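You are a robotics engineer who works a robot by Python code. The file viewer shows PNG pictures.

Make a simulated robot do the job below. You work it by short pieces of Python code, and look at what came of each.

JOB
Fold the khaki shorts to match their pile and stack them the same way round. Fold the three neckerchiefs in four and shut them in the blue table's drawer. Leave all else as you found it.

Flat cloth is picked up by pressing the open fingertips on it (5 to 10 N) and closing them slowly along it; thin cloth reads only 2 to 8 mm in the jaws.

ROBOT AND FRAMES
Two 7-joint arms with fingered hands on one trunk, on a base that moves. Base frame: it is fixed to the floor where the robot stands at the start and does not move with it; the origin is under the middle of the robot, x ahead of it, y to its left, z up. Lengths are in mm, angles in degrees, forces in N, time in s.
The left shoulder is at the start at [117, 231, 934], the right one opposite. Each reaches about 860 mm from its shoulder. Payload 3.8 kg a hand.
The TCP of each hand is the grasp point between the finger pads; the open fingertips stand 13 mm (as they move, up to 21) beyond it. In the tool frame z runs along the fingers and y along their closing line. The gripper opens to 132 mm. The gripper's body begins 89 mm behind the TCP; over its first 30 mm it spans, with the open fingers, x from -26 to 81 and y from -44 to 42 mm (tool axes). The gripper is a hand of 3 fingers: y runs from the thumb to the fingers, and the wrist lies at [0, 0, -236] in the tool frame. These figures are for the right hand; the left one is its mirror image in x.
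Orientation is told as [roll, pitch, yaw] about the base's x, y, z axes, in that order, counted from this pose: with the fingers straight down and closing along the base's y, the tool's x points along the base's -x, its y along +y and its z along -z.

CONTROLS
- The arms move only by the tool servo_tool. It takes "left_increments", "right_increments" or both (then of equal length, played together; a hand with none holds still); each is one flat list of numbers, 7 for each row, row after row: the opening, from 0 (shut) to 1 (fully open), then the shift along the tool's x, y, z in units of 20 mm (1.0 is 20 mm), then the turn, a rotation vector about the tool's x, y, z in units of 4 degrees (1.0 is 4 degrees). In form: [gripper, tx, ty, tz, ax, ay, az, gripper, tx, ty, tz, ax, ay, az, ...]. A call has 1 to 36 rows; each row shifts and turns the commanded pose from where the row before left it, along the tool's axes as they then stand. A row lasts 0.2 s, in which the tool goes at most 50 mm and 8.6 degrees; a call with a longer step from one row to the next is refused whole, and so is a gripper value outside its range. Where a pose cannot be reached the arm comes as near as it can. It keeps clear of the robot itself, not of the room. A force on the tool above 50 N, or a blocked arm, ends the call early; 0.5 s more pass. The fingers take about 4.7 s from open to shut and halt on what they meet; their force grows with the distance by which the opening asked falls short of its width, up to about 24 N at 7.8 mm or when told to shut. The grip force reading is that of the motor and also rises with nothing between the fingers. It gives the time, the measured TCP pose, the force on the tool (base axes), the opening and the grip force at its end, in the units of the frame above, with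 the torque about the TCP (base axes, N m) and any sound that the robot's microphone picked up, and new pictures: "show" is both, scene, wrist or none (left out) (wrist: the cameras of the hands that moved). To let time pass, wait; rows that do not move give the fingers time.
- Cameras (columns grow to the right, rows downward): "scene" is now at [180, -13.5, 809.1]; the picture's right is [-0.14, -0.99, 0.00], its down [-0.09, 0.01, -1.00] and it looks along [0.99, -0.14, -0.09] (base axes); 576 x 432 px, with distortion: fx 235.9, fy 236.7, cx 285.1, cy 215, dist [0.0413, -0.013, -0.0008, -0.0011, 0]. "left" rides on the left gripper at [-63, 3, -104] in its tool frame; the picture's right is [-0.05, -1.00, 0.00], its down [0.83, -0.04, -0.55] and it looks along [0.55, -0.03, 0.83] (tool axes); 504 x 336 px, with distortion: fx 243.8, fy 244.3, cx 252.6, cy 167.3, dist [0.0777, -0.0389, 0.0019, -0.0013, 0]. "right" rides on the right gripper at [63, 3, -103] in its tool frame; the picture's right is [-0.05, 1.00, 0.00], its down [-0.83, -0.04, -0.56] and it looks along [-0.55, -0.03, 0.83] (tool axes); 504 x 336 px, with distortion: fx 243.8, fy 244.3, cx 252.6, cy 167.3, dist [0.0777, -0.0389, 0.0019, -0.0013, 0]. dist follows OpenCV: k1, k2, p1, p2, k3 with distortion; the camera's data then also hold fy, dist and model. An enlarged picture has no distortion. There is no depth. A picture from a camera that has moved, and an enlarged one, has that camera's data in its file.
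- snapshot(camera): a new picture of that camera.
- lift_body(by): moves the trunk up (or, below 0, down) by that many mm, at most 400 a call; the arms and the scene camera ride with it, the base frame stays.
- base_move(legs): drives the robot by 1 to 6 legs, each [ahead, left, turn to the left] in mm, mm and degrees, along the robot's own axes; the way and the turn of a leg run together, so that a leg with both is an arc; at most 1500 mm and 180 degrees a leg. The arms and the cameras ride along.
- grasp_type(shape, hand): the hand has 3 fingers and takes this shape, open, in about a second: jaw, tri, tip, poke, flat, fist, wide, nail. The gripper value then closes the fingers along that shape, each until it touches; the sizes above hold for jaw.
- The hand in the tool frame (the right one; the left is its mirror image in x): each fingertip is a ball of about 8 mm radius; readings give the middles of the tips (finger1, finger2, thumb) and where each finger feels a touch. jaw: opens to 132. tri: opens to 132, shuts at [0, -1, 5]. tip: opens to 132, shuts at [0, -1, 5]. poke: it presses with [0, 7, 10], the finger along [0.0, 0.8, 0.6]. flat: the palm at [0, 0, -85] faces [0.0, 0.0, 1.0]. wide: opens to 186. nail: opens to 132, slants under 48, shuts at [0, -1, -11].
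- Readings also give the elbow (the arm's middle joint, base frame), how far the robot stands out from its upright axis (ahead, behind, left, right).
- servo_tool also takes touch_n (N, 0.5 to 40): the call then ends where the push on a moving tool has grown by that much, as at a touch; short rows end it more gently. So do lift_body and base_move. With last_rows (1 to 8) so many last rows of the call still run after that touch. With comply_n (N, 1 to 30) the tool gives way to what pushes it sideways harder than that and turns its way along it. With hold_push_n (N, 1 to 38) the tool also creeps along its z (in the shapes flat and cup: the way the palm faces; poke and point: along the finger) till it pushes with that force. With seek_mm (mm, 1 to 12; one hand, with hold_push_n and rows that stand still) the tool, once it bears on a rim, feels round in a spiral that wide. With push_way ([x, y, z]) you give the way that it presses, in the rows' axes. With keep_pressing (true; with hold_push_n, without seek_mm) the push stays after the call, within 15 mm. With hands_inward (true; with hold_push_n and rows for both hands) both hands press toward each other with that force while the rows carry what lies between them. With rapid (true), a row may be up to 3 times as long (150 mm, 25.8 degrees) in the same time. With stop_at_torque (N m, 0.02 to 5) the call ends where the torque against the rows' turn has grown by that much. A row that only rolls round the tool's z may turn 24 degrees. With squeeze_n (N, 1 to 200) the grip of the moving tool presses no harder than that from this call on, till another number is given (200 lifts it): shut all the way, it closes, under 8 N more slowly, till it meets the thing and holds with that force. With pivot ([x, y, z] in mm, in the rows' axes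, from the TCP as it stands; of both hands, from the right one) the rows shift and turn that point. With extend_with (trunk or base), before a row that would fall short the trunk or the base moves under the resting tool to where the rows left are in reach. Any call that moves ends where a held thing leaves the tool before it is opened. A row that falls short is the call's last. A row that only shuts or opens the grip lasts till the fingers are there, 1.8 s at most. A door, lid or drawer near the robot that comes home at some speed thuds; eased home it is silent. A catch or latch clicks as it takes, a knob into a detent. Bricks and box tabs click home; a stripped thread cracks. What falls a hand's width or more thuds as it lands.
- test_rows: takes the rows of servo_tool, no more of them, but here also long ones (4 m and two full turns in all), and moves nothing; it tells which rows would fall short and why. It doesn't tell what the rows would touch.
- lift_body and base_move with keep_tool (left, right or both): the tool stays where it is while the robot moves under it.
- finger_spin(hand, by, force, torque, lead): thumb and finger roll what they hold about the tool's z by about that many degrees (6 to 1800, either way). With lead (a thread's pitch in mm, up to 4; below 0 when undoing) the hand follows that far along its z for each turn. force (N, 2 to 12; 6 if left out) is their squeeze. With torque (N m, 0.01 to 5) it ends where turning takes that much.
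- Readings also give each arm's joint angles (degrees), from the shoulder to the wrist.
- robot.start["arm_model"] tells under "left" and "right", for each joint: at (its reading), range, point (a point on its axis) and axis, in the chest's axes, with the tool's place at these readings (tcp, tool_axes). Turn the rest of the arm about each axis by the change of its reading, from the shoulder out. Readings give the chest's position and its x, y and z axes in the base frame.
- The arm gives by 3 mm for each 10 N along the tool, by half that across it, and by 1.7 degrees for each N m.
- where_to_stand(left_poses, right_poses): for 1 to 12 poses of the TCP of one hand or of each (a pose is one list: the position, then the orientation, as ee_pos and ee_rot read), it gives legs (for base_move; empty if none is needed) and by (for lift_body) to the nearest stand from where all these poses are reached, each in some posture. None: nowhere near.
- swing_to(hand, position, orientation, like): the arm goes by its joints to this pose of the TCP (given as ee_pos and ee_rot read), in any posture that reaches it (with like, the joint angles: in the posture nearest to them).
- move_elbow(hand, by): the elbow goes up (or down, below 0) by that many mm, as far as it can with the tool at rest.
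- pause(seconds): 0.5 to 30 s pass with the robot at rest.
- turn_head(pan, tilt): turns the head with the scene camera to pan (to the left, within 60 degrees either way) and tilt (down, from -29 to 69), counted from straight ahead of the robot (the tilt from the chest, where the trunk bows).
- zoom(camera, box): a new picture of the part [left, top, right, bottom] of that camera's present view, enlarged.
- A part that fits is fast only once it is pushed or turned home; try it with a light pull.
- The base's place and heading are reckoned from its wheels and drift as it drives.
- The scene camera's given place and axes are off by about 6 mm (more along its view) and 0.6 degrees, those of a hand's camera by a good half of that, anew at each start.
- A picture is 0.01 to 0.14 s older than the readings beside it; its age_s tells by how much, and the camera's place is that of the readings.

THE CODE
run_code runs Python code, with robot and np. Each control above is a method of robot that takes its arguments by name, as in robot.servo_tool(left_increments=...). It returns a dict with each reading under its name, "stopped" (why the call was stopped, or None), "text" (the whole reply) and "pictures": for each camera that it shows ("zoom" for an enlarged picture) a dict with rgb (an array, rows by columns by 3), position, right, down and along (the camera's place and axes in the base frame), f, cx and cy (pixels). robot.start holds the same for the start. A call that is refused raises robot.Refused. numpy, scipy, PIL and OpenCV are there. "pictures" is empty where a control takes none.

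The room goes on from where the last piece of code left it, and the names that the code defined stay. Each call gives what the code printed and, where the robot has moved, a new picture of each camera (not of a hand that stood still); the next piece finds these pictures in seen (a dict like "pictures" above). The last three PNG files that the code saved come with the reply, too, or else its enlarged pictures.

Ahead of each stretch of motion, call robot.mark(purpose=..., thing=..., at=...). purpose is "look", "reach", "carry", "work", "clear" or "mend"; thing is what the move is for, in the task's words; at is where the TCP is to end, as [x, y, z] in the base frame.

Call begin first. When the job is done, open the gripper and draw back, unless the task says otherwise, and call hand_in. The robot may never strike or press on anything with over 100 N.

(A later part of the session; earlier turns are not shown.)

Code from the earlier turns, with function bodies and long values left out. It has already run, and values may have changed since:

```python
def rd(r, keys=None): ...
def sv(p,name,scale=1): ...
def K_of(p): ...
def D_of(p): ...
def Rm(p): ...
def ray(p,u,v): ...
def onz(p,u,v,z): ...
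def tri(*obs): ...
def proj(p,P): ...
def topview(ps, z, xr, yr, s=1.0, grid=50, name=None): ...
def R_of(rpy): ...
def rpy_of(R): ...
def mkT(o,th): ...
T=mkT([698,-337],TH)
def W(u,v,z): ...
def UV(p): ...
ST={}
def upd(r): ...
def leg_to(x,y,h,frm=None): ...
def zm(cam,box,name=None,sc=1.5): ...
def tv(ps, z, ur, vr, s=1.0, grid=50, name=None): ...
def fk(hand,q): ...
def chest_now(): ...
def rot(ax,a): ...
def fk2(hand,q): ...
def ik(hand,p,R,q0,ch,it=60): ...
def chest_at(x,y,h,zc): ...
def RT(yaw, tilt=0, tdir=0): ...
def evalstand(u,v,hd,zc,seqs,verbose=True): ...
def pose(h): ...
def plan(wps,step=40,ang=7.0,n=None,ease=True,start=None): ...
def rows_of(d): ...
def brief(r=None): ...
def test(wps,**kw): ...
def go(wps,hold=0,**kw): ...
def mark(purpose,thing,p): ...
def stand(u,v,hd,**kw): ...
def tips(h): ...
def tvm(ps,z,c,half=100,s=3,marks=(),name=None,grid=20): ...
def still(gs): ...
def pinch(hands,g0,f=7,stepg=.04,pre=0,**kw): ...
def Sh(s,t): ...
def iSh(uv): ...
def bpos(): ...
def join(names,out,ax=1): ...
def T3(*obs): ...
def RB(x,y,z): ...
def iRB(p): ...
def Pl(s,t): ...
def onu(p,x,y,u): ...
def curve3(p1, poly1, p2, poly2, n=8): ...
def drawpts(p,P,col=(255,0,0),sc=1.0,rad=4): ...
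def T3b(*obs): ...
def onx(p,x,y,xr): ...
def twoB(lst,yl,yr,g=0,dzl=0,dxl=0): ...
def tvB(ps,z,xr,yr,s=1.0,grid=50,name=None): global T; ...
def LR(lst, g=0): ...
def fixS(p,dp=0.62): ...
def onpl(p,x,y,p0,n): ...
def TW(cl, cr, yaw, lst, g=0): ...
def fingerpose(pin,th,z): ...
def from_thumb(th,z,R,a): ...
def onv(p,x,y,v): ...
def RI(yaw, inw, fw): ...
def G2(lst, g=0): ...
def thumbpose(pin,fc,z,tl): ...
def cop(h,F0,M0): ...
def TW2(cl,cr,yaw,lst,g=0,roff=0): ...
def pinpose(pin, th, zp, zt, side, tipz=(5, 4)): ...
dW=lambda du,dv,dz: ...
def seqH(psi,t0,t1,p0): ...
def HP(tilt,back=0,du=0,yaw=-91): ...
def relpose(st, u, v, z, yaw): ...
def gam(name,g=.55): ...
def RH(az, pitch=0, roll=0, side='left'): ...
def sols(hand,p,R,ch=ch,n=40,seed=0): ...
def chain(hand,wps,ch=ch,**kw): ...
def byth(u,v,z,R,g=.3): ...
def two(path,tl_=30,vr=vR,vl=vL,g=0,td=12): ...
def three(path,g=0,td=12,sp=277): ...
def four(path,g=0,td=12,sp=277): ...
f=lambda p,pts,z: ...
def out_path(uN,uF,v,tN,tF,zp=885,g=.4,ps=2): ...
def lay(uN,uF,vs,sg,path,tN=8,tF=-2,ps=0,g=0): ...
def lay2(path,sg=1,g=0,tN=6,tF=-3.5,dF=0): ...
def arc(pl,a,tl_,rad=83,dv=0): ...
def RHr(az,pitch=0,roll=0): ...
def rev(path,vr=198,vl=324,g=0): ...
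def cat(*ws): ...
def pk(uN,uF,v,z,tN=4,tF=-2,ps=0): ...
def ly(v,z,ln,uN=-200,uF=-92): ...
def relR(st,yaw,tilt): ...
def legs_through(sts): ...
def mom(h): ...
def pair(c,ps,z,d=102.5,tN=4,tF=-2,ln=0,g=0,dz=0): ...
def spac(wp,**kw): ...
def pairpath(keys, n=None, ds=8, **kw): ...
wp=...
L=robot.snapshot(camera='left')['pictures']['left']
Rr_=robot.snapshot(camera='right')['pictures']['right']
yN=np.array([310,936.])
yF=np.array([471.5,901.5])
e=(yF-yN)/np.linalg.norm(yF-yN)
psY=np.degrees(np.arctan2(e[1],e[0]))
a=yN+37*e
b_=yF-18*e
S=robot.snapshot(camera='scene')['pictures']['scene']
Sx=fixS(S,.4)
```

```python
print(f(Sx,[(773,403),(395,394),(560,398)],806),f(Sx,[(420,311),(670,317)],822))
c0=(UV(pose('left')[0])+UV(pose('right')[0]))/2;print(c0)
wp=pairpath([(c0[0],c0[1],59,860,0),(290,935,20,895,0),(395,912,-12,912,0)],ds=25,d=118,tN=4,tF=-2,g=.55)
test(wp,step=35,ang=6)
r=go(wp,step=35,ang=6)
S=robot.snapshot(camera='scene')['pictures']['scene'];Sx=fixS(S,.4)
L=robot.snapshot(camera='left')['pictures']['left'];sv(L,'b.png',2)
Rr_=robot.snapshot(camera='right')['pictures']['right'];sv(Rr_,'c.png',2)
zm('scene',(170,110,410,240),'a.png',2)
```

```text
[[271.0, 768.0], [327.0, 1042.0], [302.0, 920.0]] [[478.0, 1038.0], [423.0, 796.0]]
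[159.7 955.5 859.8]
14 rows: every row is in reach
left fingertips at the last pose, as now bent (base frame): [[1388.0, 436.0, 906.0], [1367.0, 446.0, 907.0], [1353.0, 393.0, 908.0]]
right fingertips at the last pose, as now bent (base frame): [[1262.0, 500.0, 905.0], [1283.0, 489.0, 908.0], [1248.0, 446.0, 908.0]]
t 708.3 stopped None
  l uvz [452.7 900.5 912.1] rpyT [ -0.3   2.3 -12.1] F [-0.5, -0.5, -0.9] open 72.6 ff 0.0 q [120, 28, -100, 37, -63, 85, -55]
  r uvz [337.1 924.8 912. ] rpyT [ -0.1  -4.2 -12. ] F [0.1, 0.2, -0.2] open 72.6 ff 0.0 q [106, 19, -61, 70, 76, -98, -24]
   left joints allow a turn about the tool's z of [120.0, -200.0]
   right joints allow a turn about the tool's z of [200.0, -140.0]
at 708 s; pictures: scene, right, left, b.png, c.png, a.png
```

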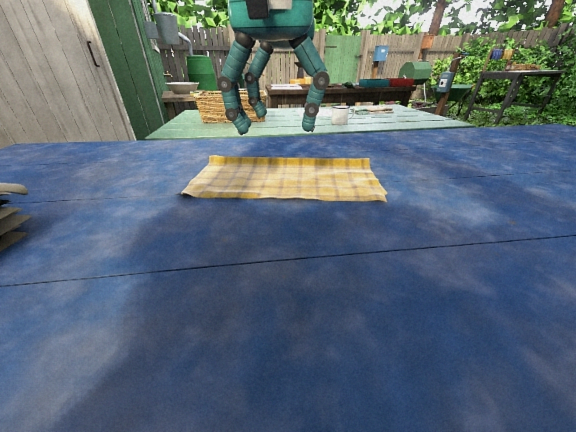

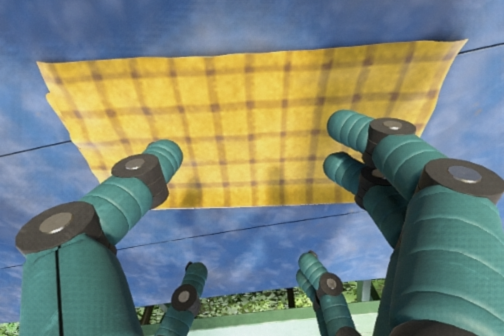

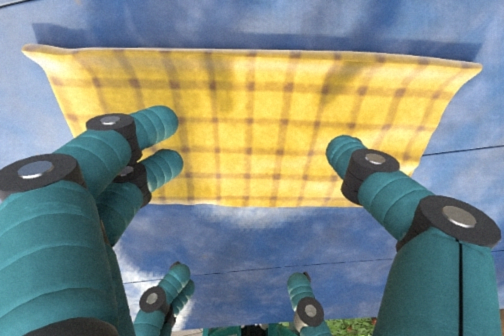

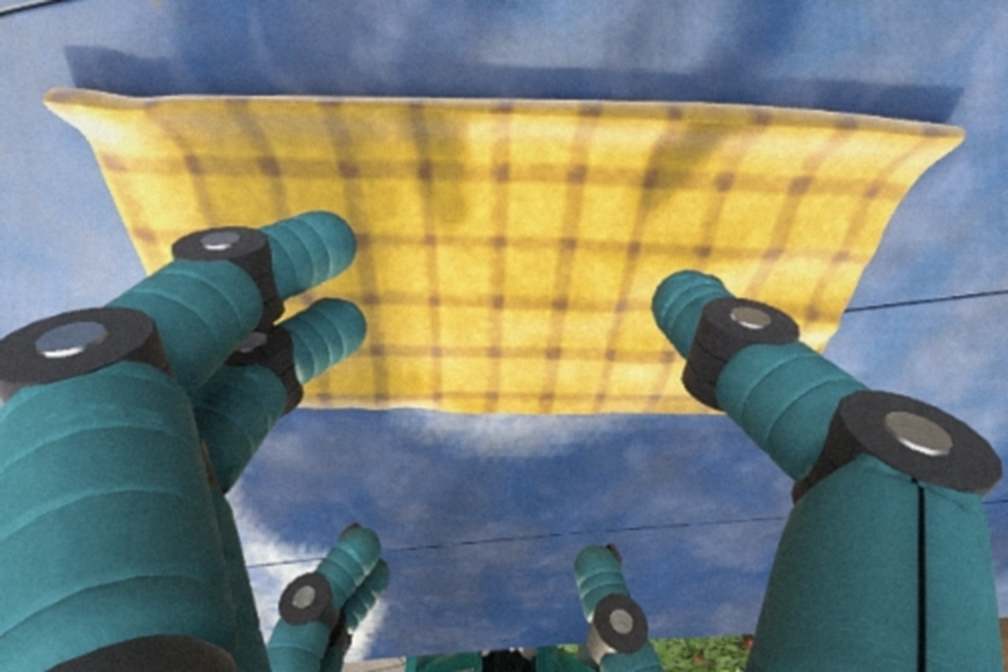

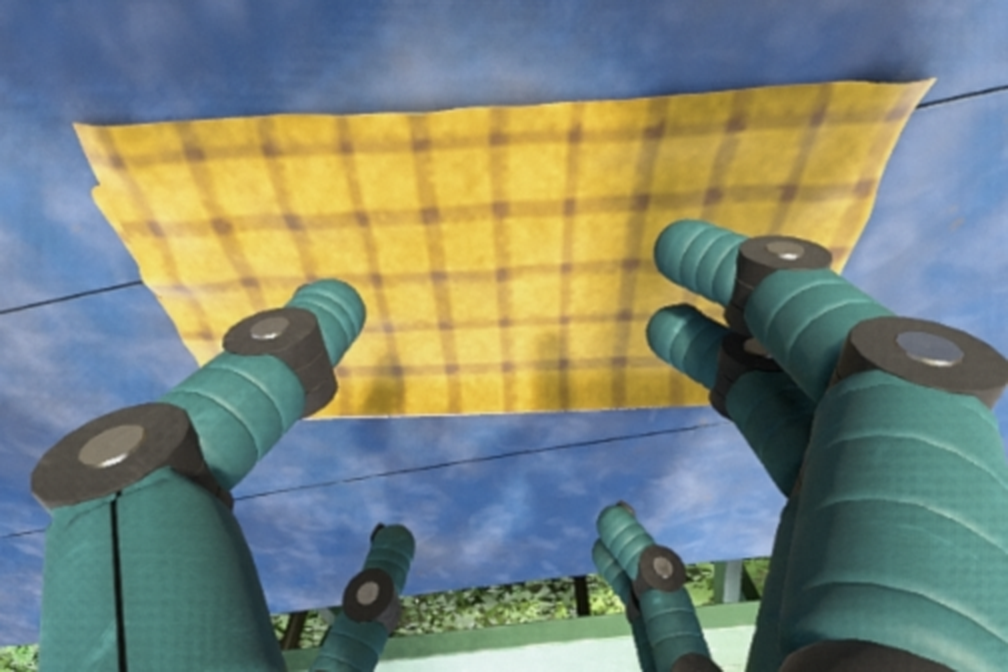

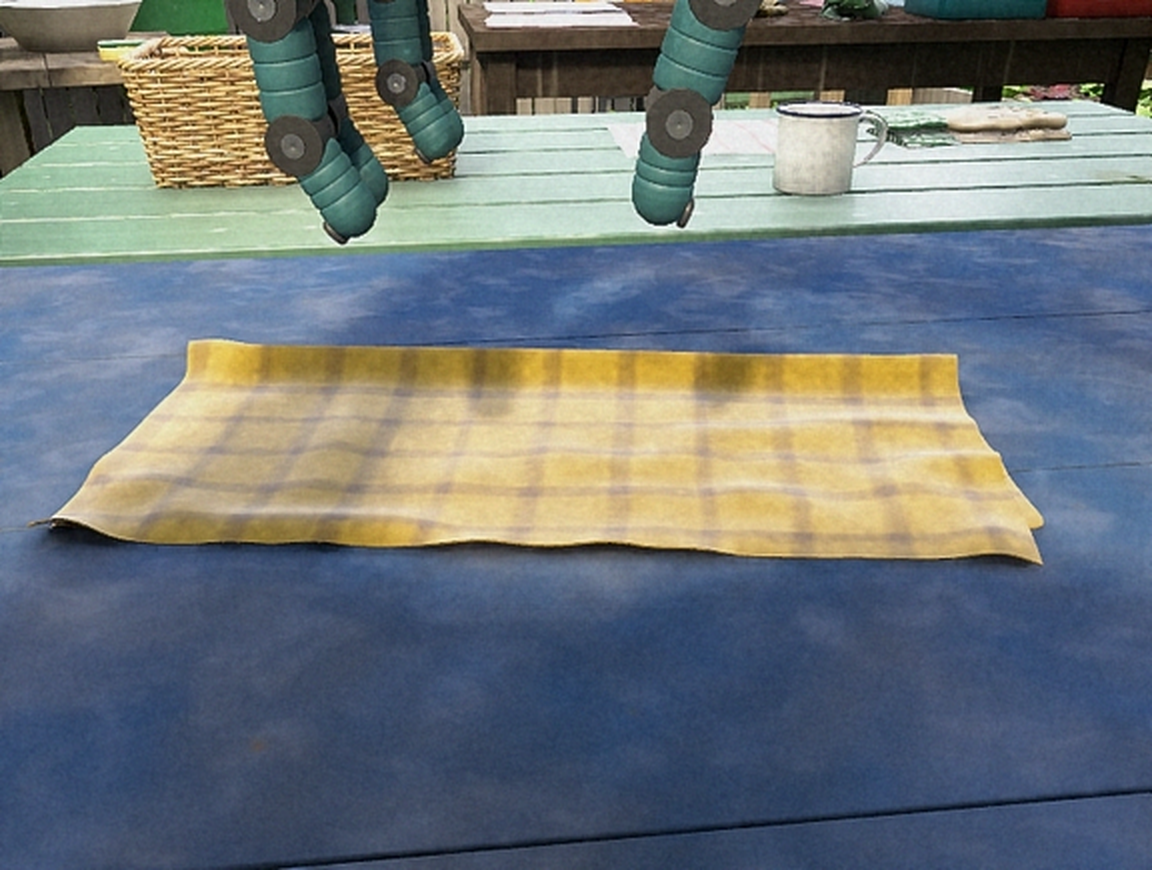

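```python
print('R near corners',f(Rr_,[(75,124),(92,190),(935,79)],807), 'near edge',f(Rr_,[(265,114),(497,106),(740,90)],807))
print('L far corners',f(L,[(45,97),(963,133)],824),'mid',f(L,[(505,100)],824))
Z=fixS(zm('scene',(170,110,410,240)),.4)
print(T3((L,45/2,97/2),(Z,189/2,341/2)),T3((L,963/2,133/2),(Z,956/2,355/2)))
tv(Rr_,808,(250,540),(720,1130),s=2.5,grid=20,name='a.png')
tv(L,808,(250,540),(720,1130),s=2.5,grid=20,name='b.png')
zm('scene',(270,170,395,215),'c.png',2)
```

```text
R near corners [[279.0, 770.0], [303.0, 757.0], [348.0, 1087.0]] near edge [[294.0, 842.0], [313.0, 929.0], [332.0, 1018.0]]
L far corners [[509.0, 1051.0], [446.0, 733.0]] mid [[485.0, 895.0]]
(array([ 508.8, 1049. ,  816.7]), [6.0, 6.0]) (array([439.9, 719. , 811. ]), [2.8, 2.8])
at 708 s; pictures: a.png, b.png, c.png
```

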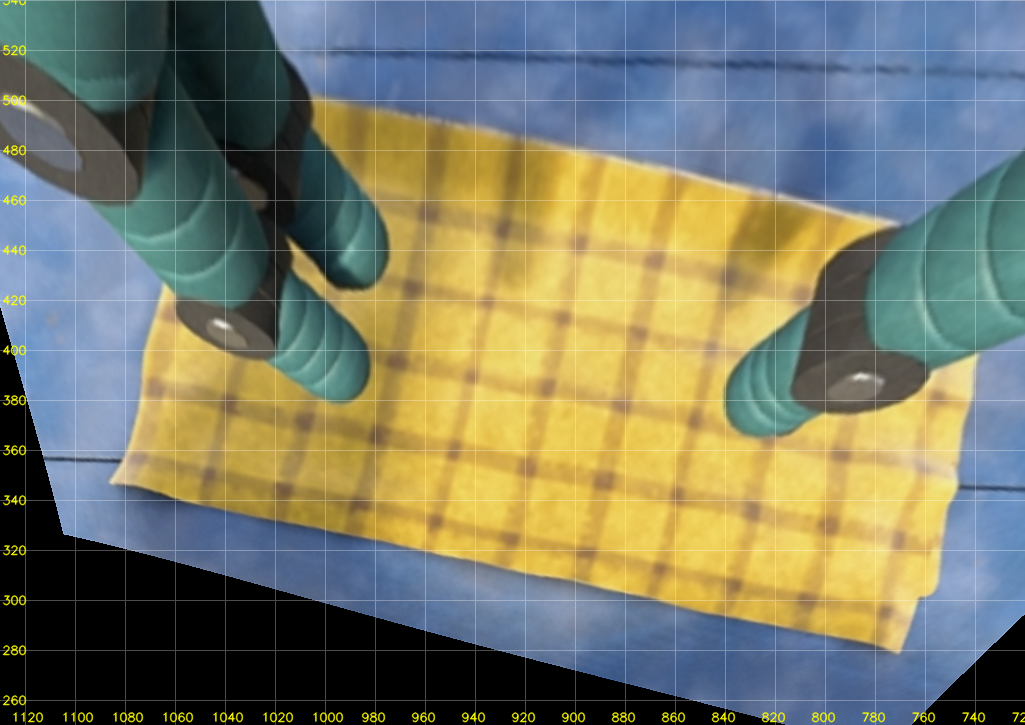

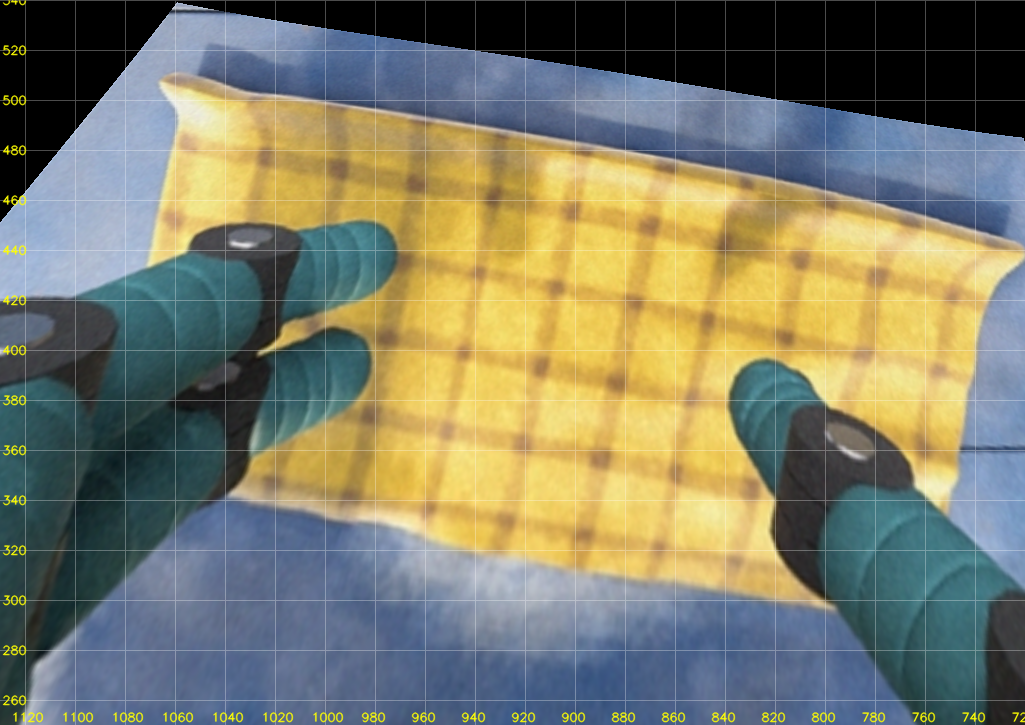

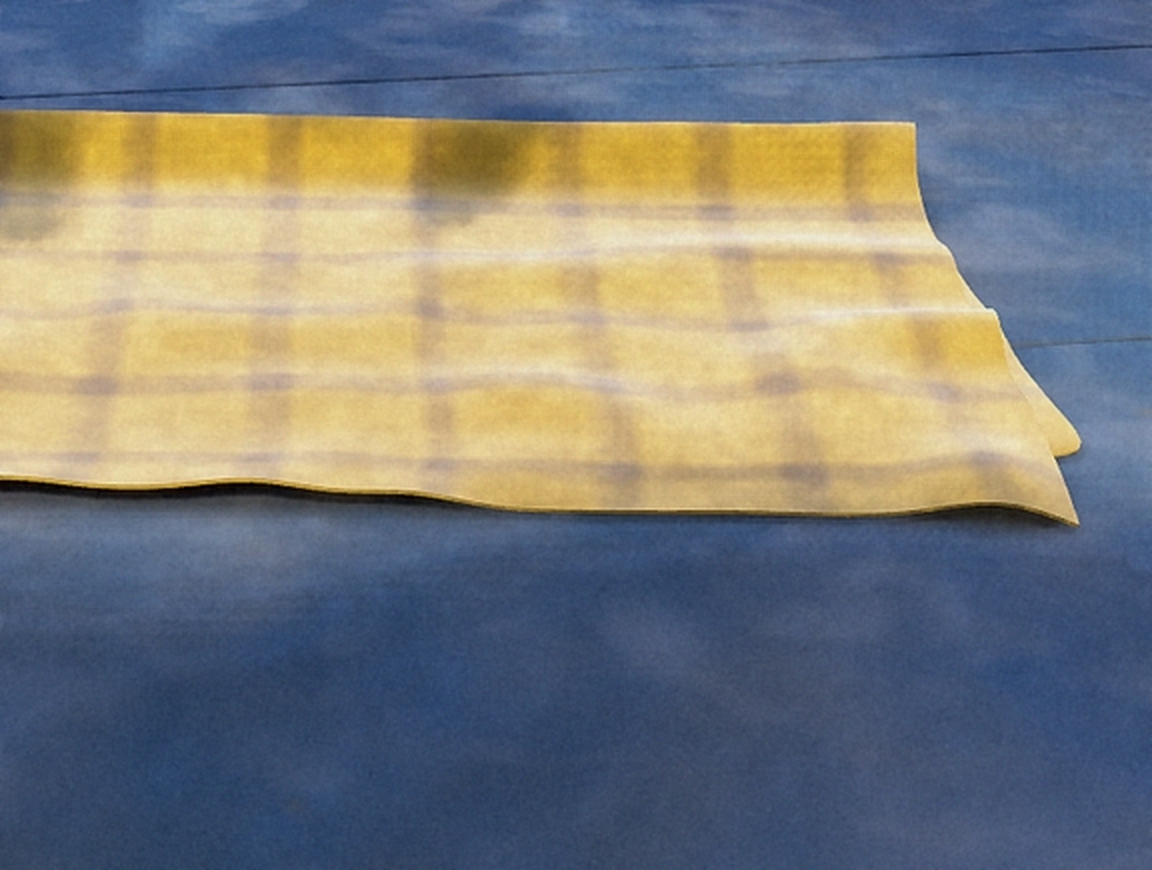

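```python
zm('scene',(365,180,401,207),'a.png',2);zm('right',(25,50,95,120),'b.png',2);zm('scene',(170,178,214,206),'c.png',2)
for n in 'abc': gam(n+'.png',.8)
```

```text
at 708 s; pictures: a.png, b.png, c.png
```

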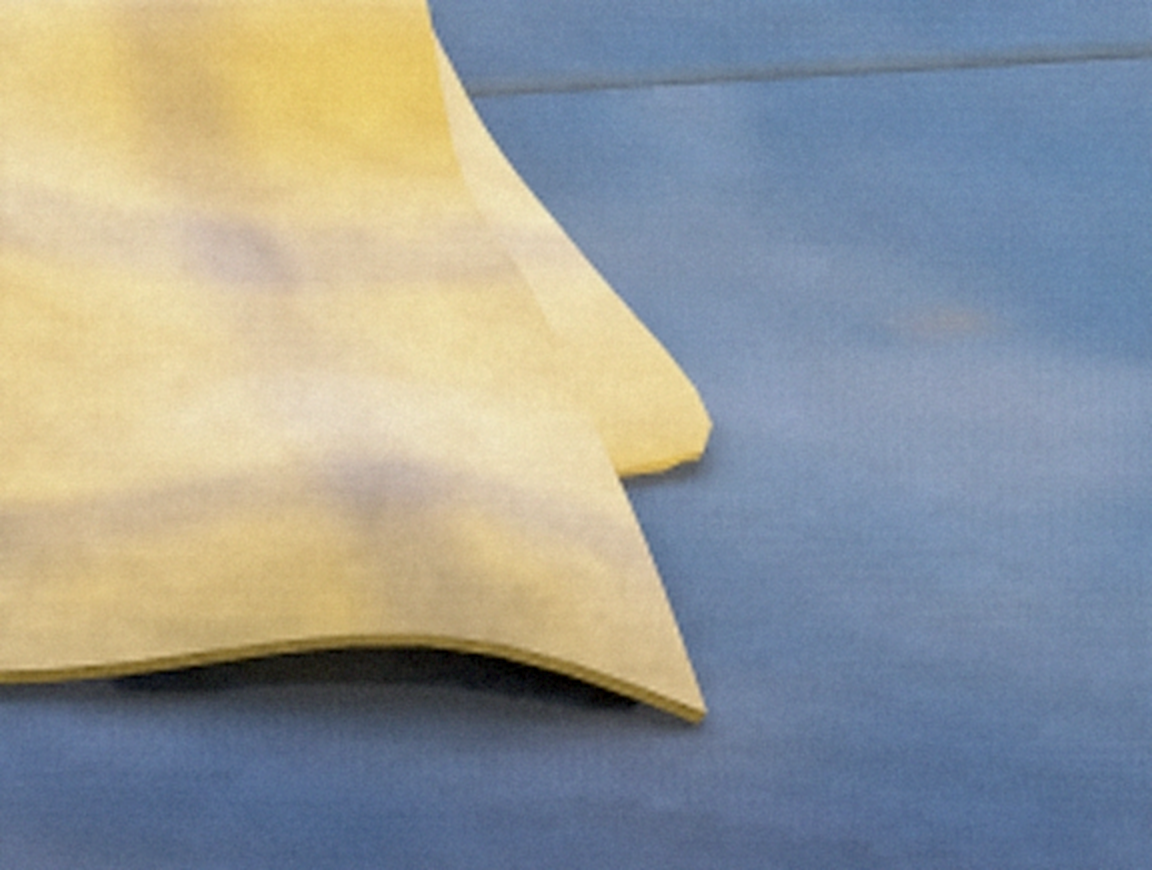

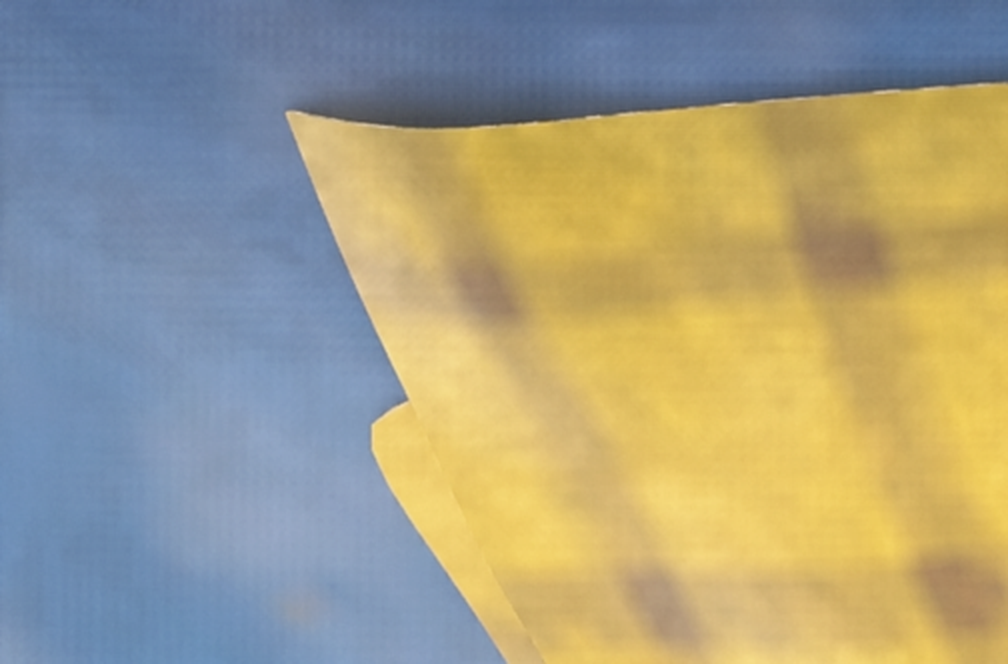

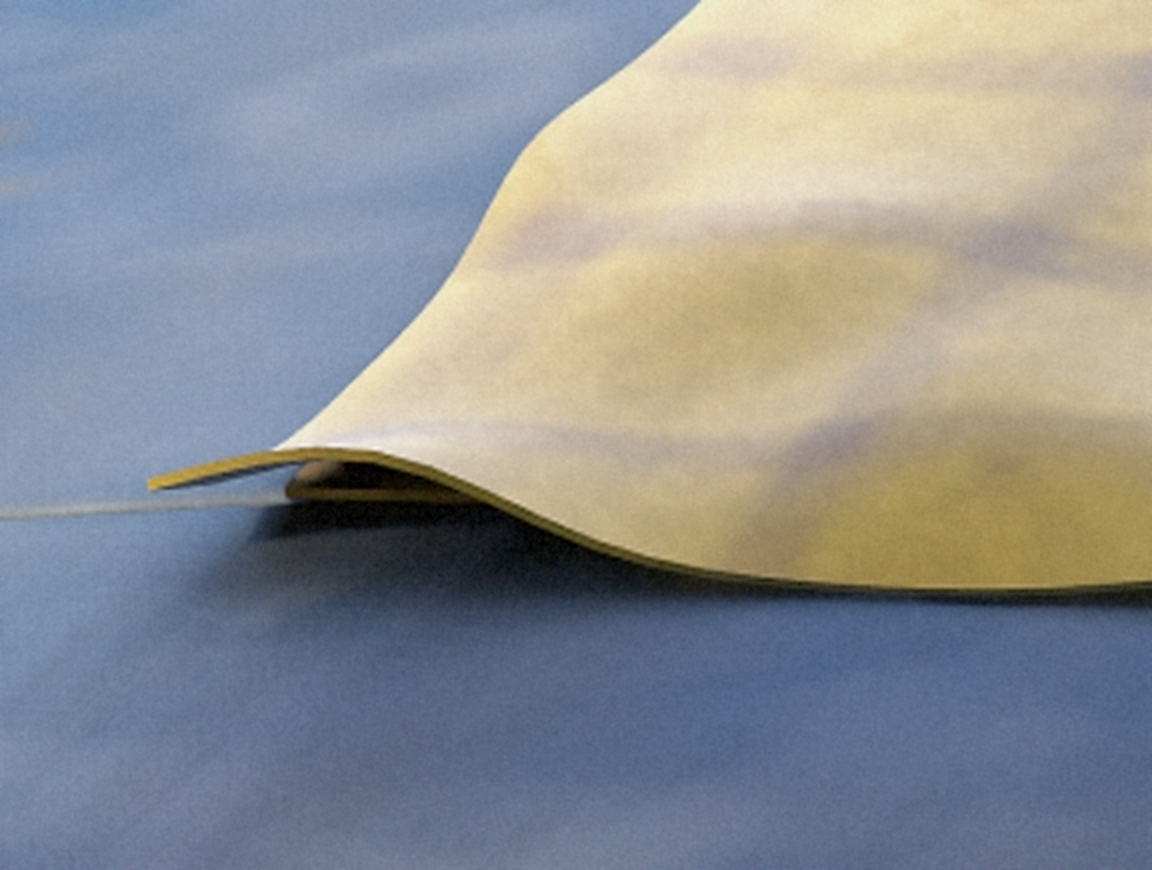

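```python
ps=-11.5
def RTr(ps,t,roll):
    a=np.radians(ps);return rot(dW(np.cos(a),np.sin(a),0),np.radians(roll))@RT(ps,t,ps)
pN=W(358.5,905,824);pF=W(462,886.5,824)
mark('reach','yellow neckerchief',pN)
wp={'left':[(W(461,888,862),RTr(ps,-2,1.2),.55),(pF,RTr(ps,-2,1.2),.55)],'right':[(W(354,908,862),RTr(ps,3,2),.55),(pN,RTr(ps,3,2),.55)]}
test(wp,step=25)
r=go(wp,step=25)
for h in('left','right'): print(h,[UV(t).tolist() for t in tips(h)],mom(h))
L=robot.snapshot(camera='left')['pictures']['left'];sv(L,'b.png',2)
Rr_=robot.snapshot(camera='right')['pictures']['right'];sv(Rr_,'c.png',2)
```

```text
5 rows: left hand would fall short: row 2, 4 (row 2: the arm would meet the other arm; short by 17.0 mm and 1.0 degrees; the last pose is in reach with the trunk moved by -50.0 mm; with extend_with the robot looks for a place from which the rows are in reach)
left fingertips at the last pose, as now bent (base frame): [[1402.0, 436.0, 819.0], [1380.0, 447.0, 820.0], [1352.0, 362.0, 819.0]]
right fingertips at the last pose, as now bent (base frame): [[1285.0, 492.0, 819.0], [1307.0, 481.0, 821.0], [1256.0, 406.0, 818.0]]
t 709.2 stopped None
  l uvz [456.1 895.7 896.8] rpyT [  0.2   1.8 -12.1] F [-0.2, -0.6, -0.4] open 72.6 ff 0.0 q [118, 26, -101, 33, -63, 84, -56]
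  r uvz [349.8 912.9 880.4] rpyT [  1.1  -3.2 -11.7] F [-0.4, -0.2, 0.1] open 72.6 ff 0.1 q [103, 19, -61, 66, 75, -95, -29]
   left hand out of reach, approached as far as the arm can row 2 (row 2: the arm would meet the other arm; short by 17.0 mm and 1.0 degrees)
   left joints allow a turn about the tool's z of [110.0, -230.0]
   right joints allow a turn about the tool's z of [210.0, -140.0]
left [[477.6, 935.9, 892.3], [453.7, 941.2, 892.6], [446.9, 851.5, 891.8]] (array([-0.107,  0.01 , -0.023]), array([-0.1, -0.6,  0.4]))
right [[347.3, 957.7, 875.0], [370.7, 953.5, 876.7], [341.2, 868.9, 876.1]] (array([-0.017, -0.036,  0.01 ]), array([ 0.3, -0.4, -0.1]))
at 709 s; pictures: scene, right, left, b.png, c.png
```

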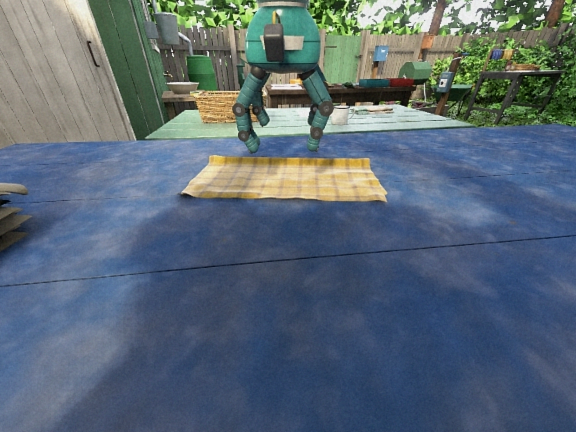

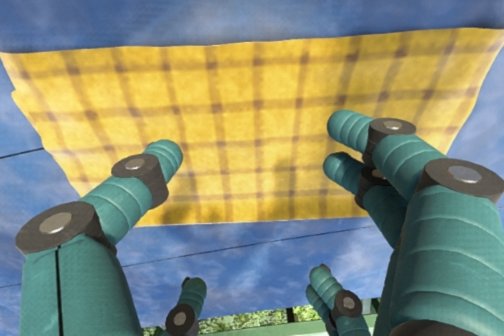

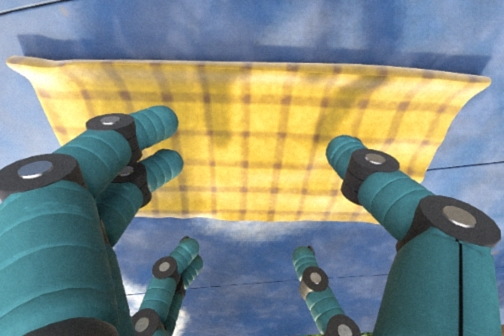

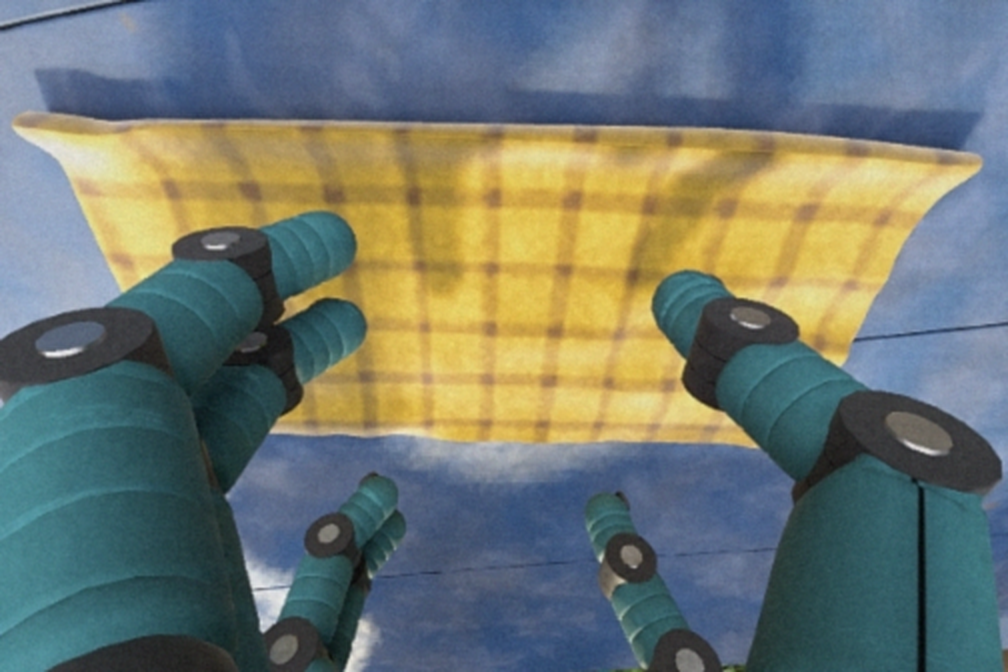

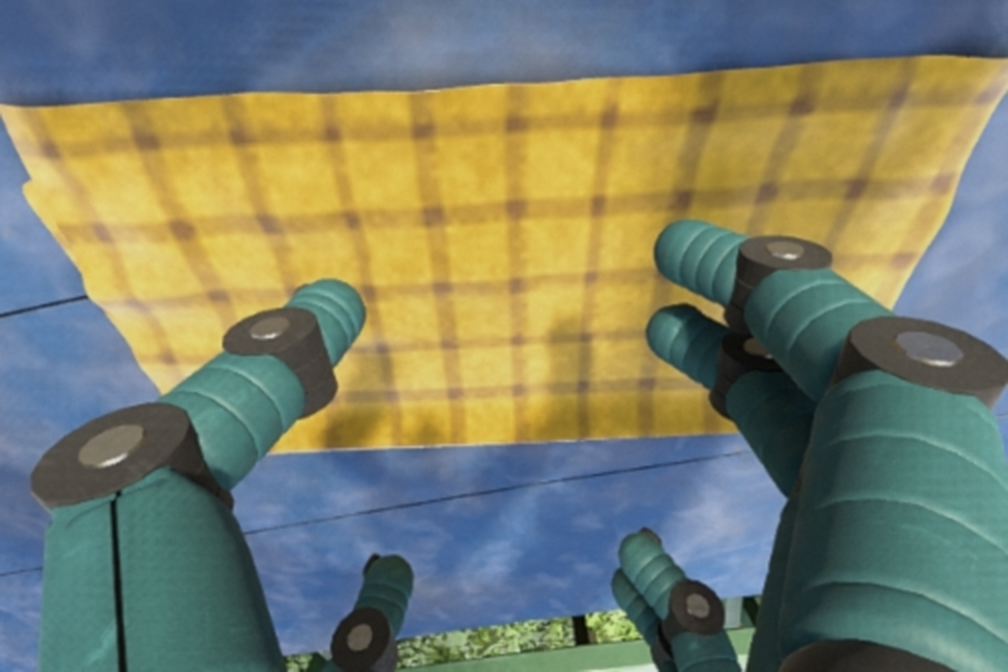

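```python
print(UV(ST['left_elbow']),UV(ST['right_elbow']),ST['chest position'])
def tst(wp,**kw):
    d=plan(wp,**kw);r=robot.test_rows(**{h+'_increments':rows_of(x) for h,x in d.items()});return r['text'].split('\n')[0][:230]
for tN,tF in [(3,-2),(3,-5),(3,-8),(6,-2),(6,-5),(9,-2),(9,-5),(3,2),(12,-2)]:
    wp={'left':[(W(461,888,862),RTr(ps,tF,1.2),.55),(pF,RTr(ps,tF,1.2),.55),(pF+[0,0,-10],RTr(ps,tF,1.2),.55),(pF+[0,0,160],RTr(ps,tF,1.2),.55)],'right':[(W(354,908,858),RTr(ps,tN,2),.55),(pN,RTr(ps,tN,2),.55),(pN+[0,0,-10],RTr(ps,tN,2),.55),(pN+dW(4,0,160),RTr(ps,tN,2),.55)]}
    print(tN,tF,tst(wp,step=20))
```

```text
[ 239.6 1089.2 1159. ] [ 122.2  703.6 1083.1] [786.2, 668.3, 1117.1]
3 -2 left hand would fall short: row 2, 4, 14 (row 2: the arm would meet the other arm; short by 15.0 mm and 0.0 degrees; the last pose is in reach with the trunk moved by -50.0 mm; with extend_with the robot looks for a place from whi
3 -5 left hand would fall short: row 1, 2, 3, 4, 14 (row 1: the arm would meet the other arm; short by 4.0 mm and 0.0 degrees; no clear posture reaches the last pose from here; it does with the base 71.0 mm ahead and -71.0 to the left;
3 -8 left hand would fall short: row 1, 2, 3, 5 (row 1: the arm would meet the other arm; short by 5.0 mm and 1.0 degrees; no clear posture reaches the last pose from here; it does with the base 71.0 mm ahead and -71.0 to the left; it 
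6 -2 left hand would fall short: row 2, 4, 13, 14 (row 2: the arm would meet the other arm; short by 11.0 mm and 0.0 degrees; the last pose is in reach with the trunk moved by -50.0 mm; with extend_with the robot looks for a place from
6 -5 left hand would fall short: row 2, 3, 4, 13 (row 2: the arm would meet the other arm; short by 16.0 mm and 2.0 degrees; no clear posture reaches the last pose from here; it does with the base 71.0 mm ahead and -71.0 to the left; i
9 -2 left hand would fall short: row 3, 4, 5, 13, 14 (row 3: the arm would meet the other arm; short by 15.0 mm and 0.0 degrees; the last pose is in reach with the trunk moved by -50.0 mm; with extend_with the robot looks for a place f
9 -5 left hand would fall short: row 2, 3, 5, 13, 14 (row 2: the arm would meet the other arm; short by 15.0 mm and 1.0 degrees; no clear posture reaches the last pose from here; it does with the base 71.0 mm ahead and -71.0 to the lef
3 2 left hand would fall short: row 2, 3 (row 2: the arm would meet the other arm; short by 4.0 mm and 0.0 degrees; another posture of the arm reaches the last pose; with extend_with the robot looks for a place from which the rows are
12 -2 left hand would fall short: row 4, 13, 14 (row 4: the arm would meet the other arm; short by 20.0 mm and 0.0 degrees; the last pose is in reach with the trunk moved by -50.0 mm; with extend_with the robot looks for a place from wh
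at 709 s; pictures: scene
```

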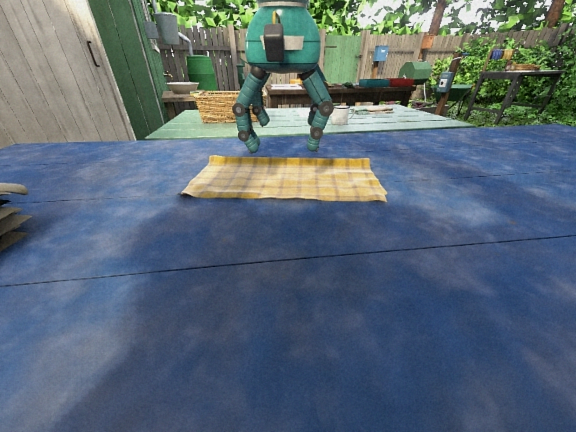

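```python
def segd(p,a,b):
    t=np.clip((p-a)@(b-a)/((b-a)@(b-a)),0,1);return np.linalg.norm(p-a-t*(b-a))
def clear(st,PL,RL_,PR,RR_,zc=1117):
    p=W(st[0],st[1],0);ch=chest_at(p[0],p[1],st[2]+T['th'],zc)
    ql,e1,_,pl=ik('left',PL,RL_,ST['left_joint angles'],ch);qr,e2,_,pr=ik('right',PR,RR_,ST['right_joint angles'],ch)
    wl=PL-236*RL_[:,2];wr=PR-236*RR_[:,2]
    return round(segd(wr,pl[3],wl)),round(segd(wl,pr[3],wr)),round(e1,1),round(e2,1),ql.round().astype(int).tolist(),qr.round().astype(int).tolist()
print('now',clear(bpos(),*pose('left'),*pose('right')))
for st in [(-196,1001,-16.6),(-200,1001,-28),(-200,1001,-34),(-200,1040,-30),(-200,1060,-32),(-195,1090,-35),(-200,1100,-30)]:
    for z in(0,155):
        print(st,z,clear(st,pF+[0,0,z],RTr(ps,-2,1.2),pN+[0,0,z],RTr(ps,3,2)))
print('green',clear((-265,837,-48),W(289,519,815),RT(-3.5,-2,-3.5),W(182,527,812),RT(-3.5,3,-3.5)))
```

```text
now (79, 130, 0.0, 0.0, [118, 27, -101, 37, -64, 83, -54], [103, 19, -61, 67, 75, -95, -28])
(-196, 1001, -16.6) 0 (58, 126, 0.1, 0.1, [111, 16, -102, 19, -64, 82, -61], [99, 18, -63, 63, 72, -89, -32])
(-196, 1001, -16.6) 155 (51, 126, 0.5, 0.0, [123, 16, -100, 11, -63, 97, -65], [112, 21, -56, 62, 80, -102, -31])
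(-200, 1001, -28) 0 (90, 126, 0.0, 0.0, [112, 45, -105, 55, -66, 73, -45], [107, -3, -64, 35, 73, -85, -47])
(-200, 1001, -28) 155 (84, 126, 0.0, 0.1, [125, 49, -102, 54, -63, 88, -46], [122, 0, -58, 34, 80, -98, -48])
(-200, 1001, -34) 0 (97, 126, 0.2, 6.3, [112, 56, -107, 66, -67, 70, -40], [116, -20, -63, 6, 78, -80, -63])
(-200, 1001, -34) 155 (91, 126, 0.3, 7.7, [125, 60, -104, 65, -64, 86, -41], [132, -16, -58, 4, 83, -93, -64])
(-200, 1040, -30) 0 (89, 126, 0.1, 0.0, [111, 41, -104, 49, -65, 74, -45], [107, -1, -64, 35, 74, -85, -51])
(-200, 1040, -30) 155 (84, 126, 0.2, 0.1, [124, 44, -102, 47, -62, 89, -46], [122, 2, -58, 34, 80, -98, -52])
(-200, 1060, -32) 0 (90, 126, 0.2, 0.1, [111, 41, -104, 47, -65, 75, -44], [108, -3, -64, 30, 74, -84, -56])
(-200, 1060, -32) 155 (85, 126, 0.2, 0.2, [124, 44, -102, 46, -62, 90, -45], [123, 0, -58, 29, 80, -97, -56])
(-195, 1090, -35) 0 (92, 126, 0.2, 0.1, [111, 41, -104, 46, -65, 75, -42], [109, -5, -64, 25, 75, -84, -62])
(-195, 1090, -35) 155 (88, 126, 0.2, 0.2, [124, 44, -102, 45, -62, 90, -43], [124, -2, -58, 23, 81, -96, -62])
(-200, 1100, -30) 0 (63, 126, 0.9, 0.0, [108, 19, -102, 11, -63, 83, -58], [104, 6, -64, 40, 74, -86, -54])
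(-200, 1100, -30) 155 (63, 126, 2.1, 0.0, [122, 23, -101, 11, -63, 97, -58], [118, 10, -58, 39, 80, -99, -54])
green (124, 128, 0.1, 0.0, [114, 50, -108, 69, -66, 65, -10], [102, 10, -67, 57, 74, -87, -67])
at 709 s; pictures: none, as the robot has not moved
```

```python
b=bpos();r=stand(b[0],b[1]+4,-27,keep_tool='both');brief()
for tN,tF in [(3,-2),(4,0),(5,0),(5,2)]:
    wp={'left':[(W(461,888,862),RTr(ps,tF,1.2),.55),(pF,RTr(ps,tF,1.2),.55),(pF+[0,0,-10],RTr(ps,tF,1.2),.55),(pF+[0,0,160],RTr(ps,tF,1.2),.55)],'right':[(W(354,908,858),RTr(ps,tN,2),.55),(pN,RTr(ps,tN,2),.55),(pN+[0,0,-10],RTr(ps,tN,2),.55),(pN+dW(4,0,160),RTr(ps,tN,2),.55)]}
    print(tN,tF,tst(wp,step=20))
L=robot.snapshot(camera='left')['pictures']['left'];Rr_=robot.snapshot(camera='right')['pictures']['right']
tv(Rr_,808,(280,520),(780,1060),s=3.5,grid=20,name='a.png')
tv(L,812,(280,520),(780,1060),s=3.5,grid=20,name='b.png')
```

```text
base [-198.1 1001.7] -26.7 None
  l uvz [456.8 893.7 896.5] rpyT [  0.3   1.9 -12. ] F [-0.9, -0.6, -0.9] open 72.6 ff 0.1 q [119, 47, -105, 58, -64, 78, -44]
  r uvz [350.2 910.7 880.5] rpyT [  1.   -3.2 -11.9] F [-0.3, -0.4, -0.5] open 72.6 ff 0.1 q [110, 3, -62, 46, 74, -92, -41]
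3 -2 every row is in reach
4 0 every row is in reach
5 0 every row is in reach
5 2 every row is in reach
at 711 s; pictures: scene, a.png, b.png
```

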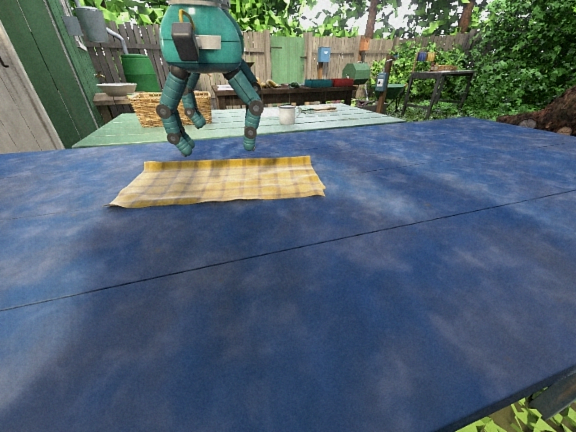

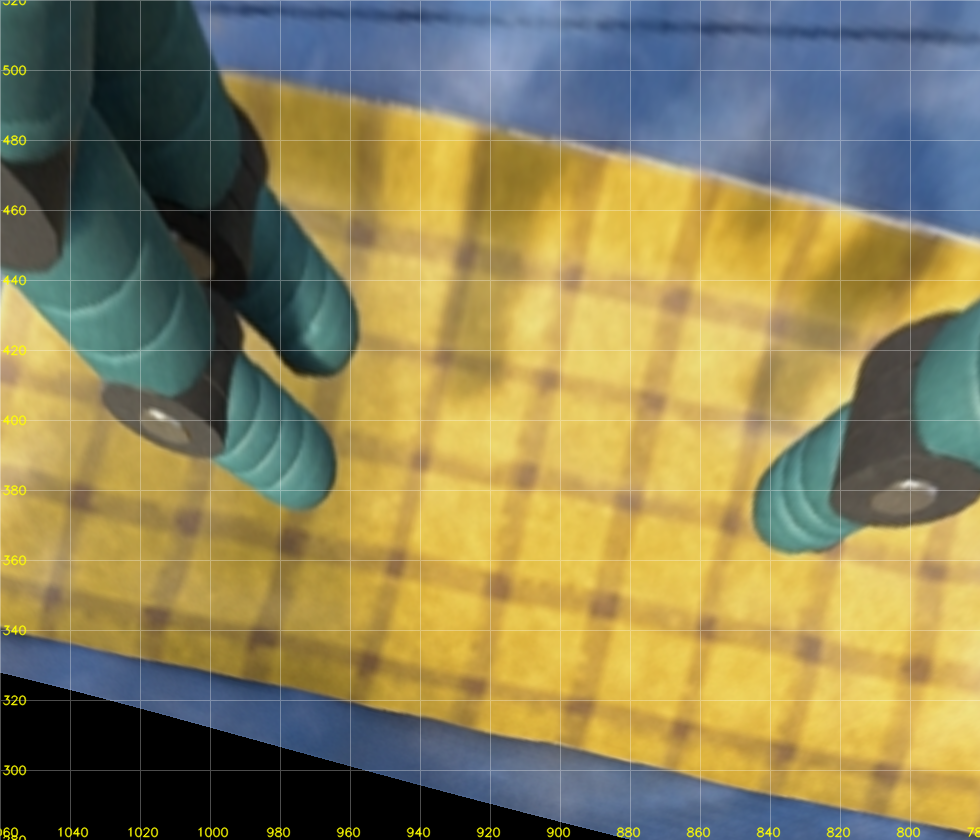

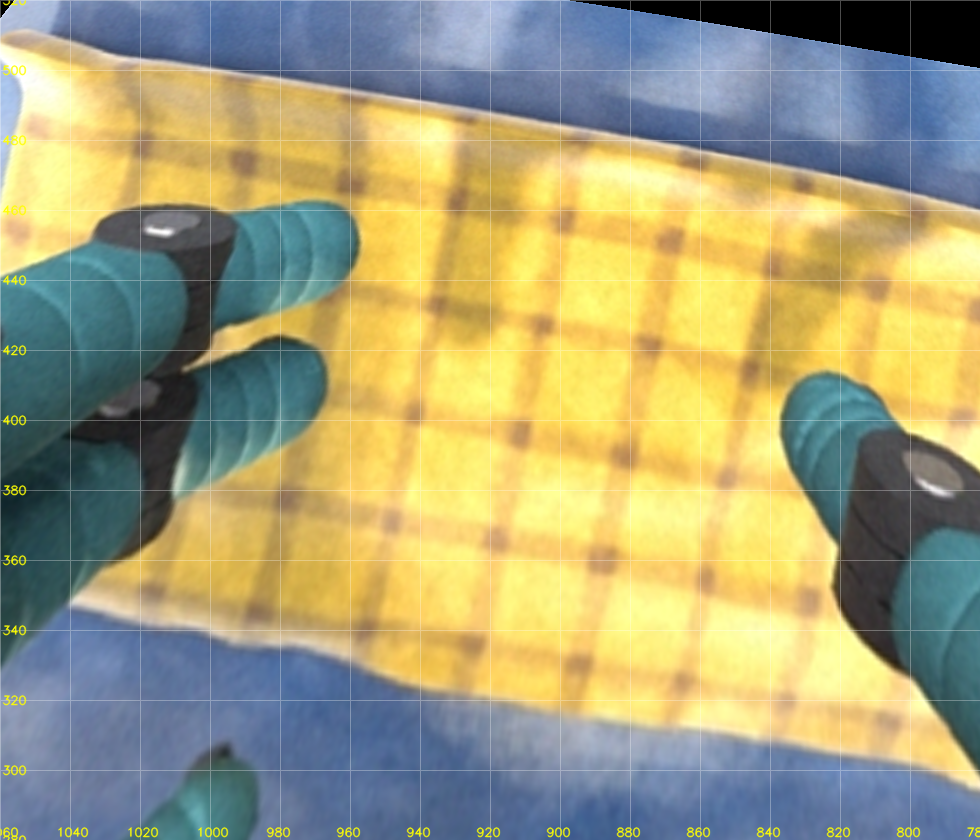

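```python
pN=W(357.5,902.5,824);pF=W(462.5,884.5,824)
wp={'left':[(pF,RTr(ps,-1,1.2),.55)],'right':[(pN,RTr(ps,3.5,2),.55)]}
t_=tst(wp,step=22);print(t_)
assert 'every' in t_
r=go(wp,step=22)
for h in('left','right'): print(h,[UV(t).tolist() for t in tips(h)],mom(h))
L=robot.snapshot(camera='left')['pictures']['left'];sv(L,'b.png',2)
Rr_=robot.snapshot(camera='right')['pictures']['right'];sv(Rr_,'c.png',2)
```

```text
every row is in reach
t 712.7 stopped None
  l uvz [462.4 884.1 824.2] rpyT [  1.3   0.9 -11.4] F [-0.7, -0.2, -0.3] open 72.6 ff 0.2 q [112, 42, -105, 53, -66, 72, -44]
  r uvz [357.2 902.9 824.1] rpyT [  2.   -3.3 -11.8] F [-0.2, 0.0, -0.4] open 72.6 ff 0.0 q [105, 1, -63, 42, 72, -86, -44]
   left joints allow a turn about the tool's z of [130.0, -230.0]
   right joints allow a turn about the tool's z of [220.0, -130.0]
left [[483.5, 924.6, 820.7], [459.5, 929.5, 820.7], [453.8, 839.8, 818.4]] (array([-0.084, -0.058, -0.033]), array([ 0.5, -0.5,  0.3]))
right [[354.8, 947.7, 819.3], [378.2, 943.5, 821.1], [348.6, 859.0, 819.1]] (array([-0.005, -0.009, -0.01 ]), array([ 0.2, -0.1,  0.4]))
at 713 s; pictures: scene, right, left, b.png, c.png
```

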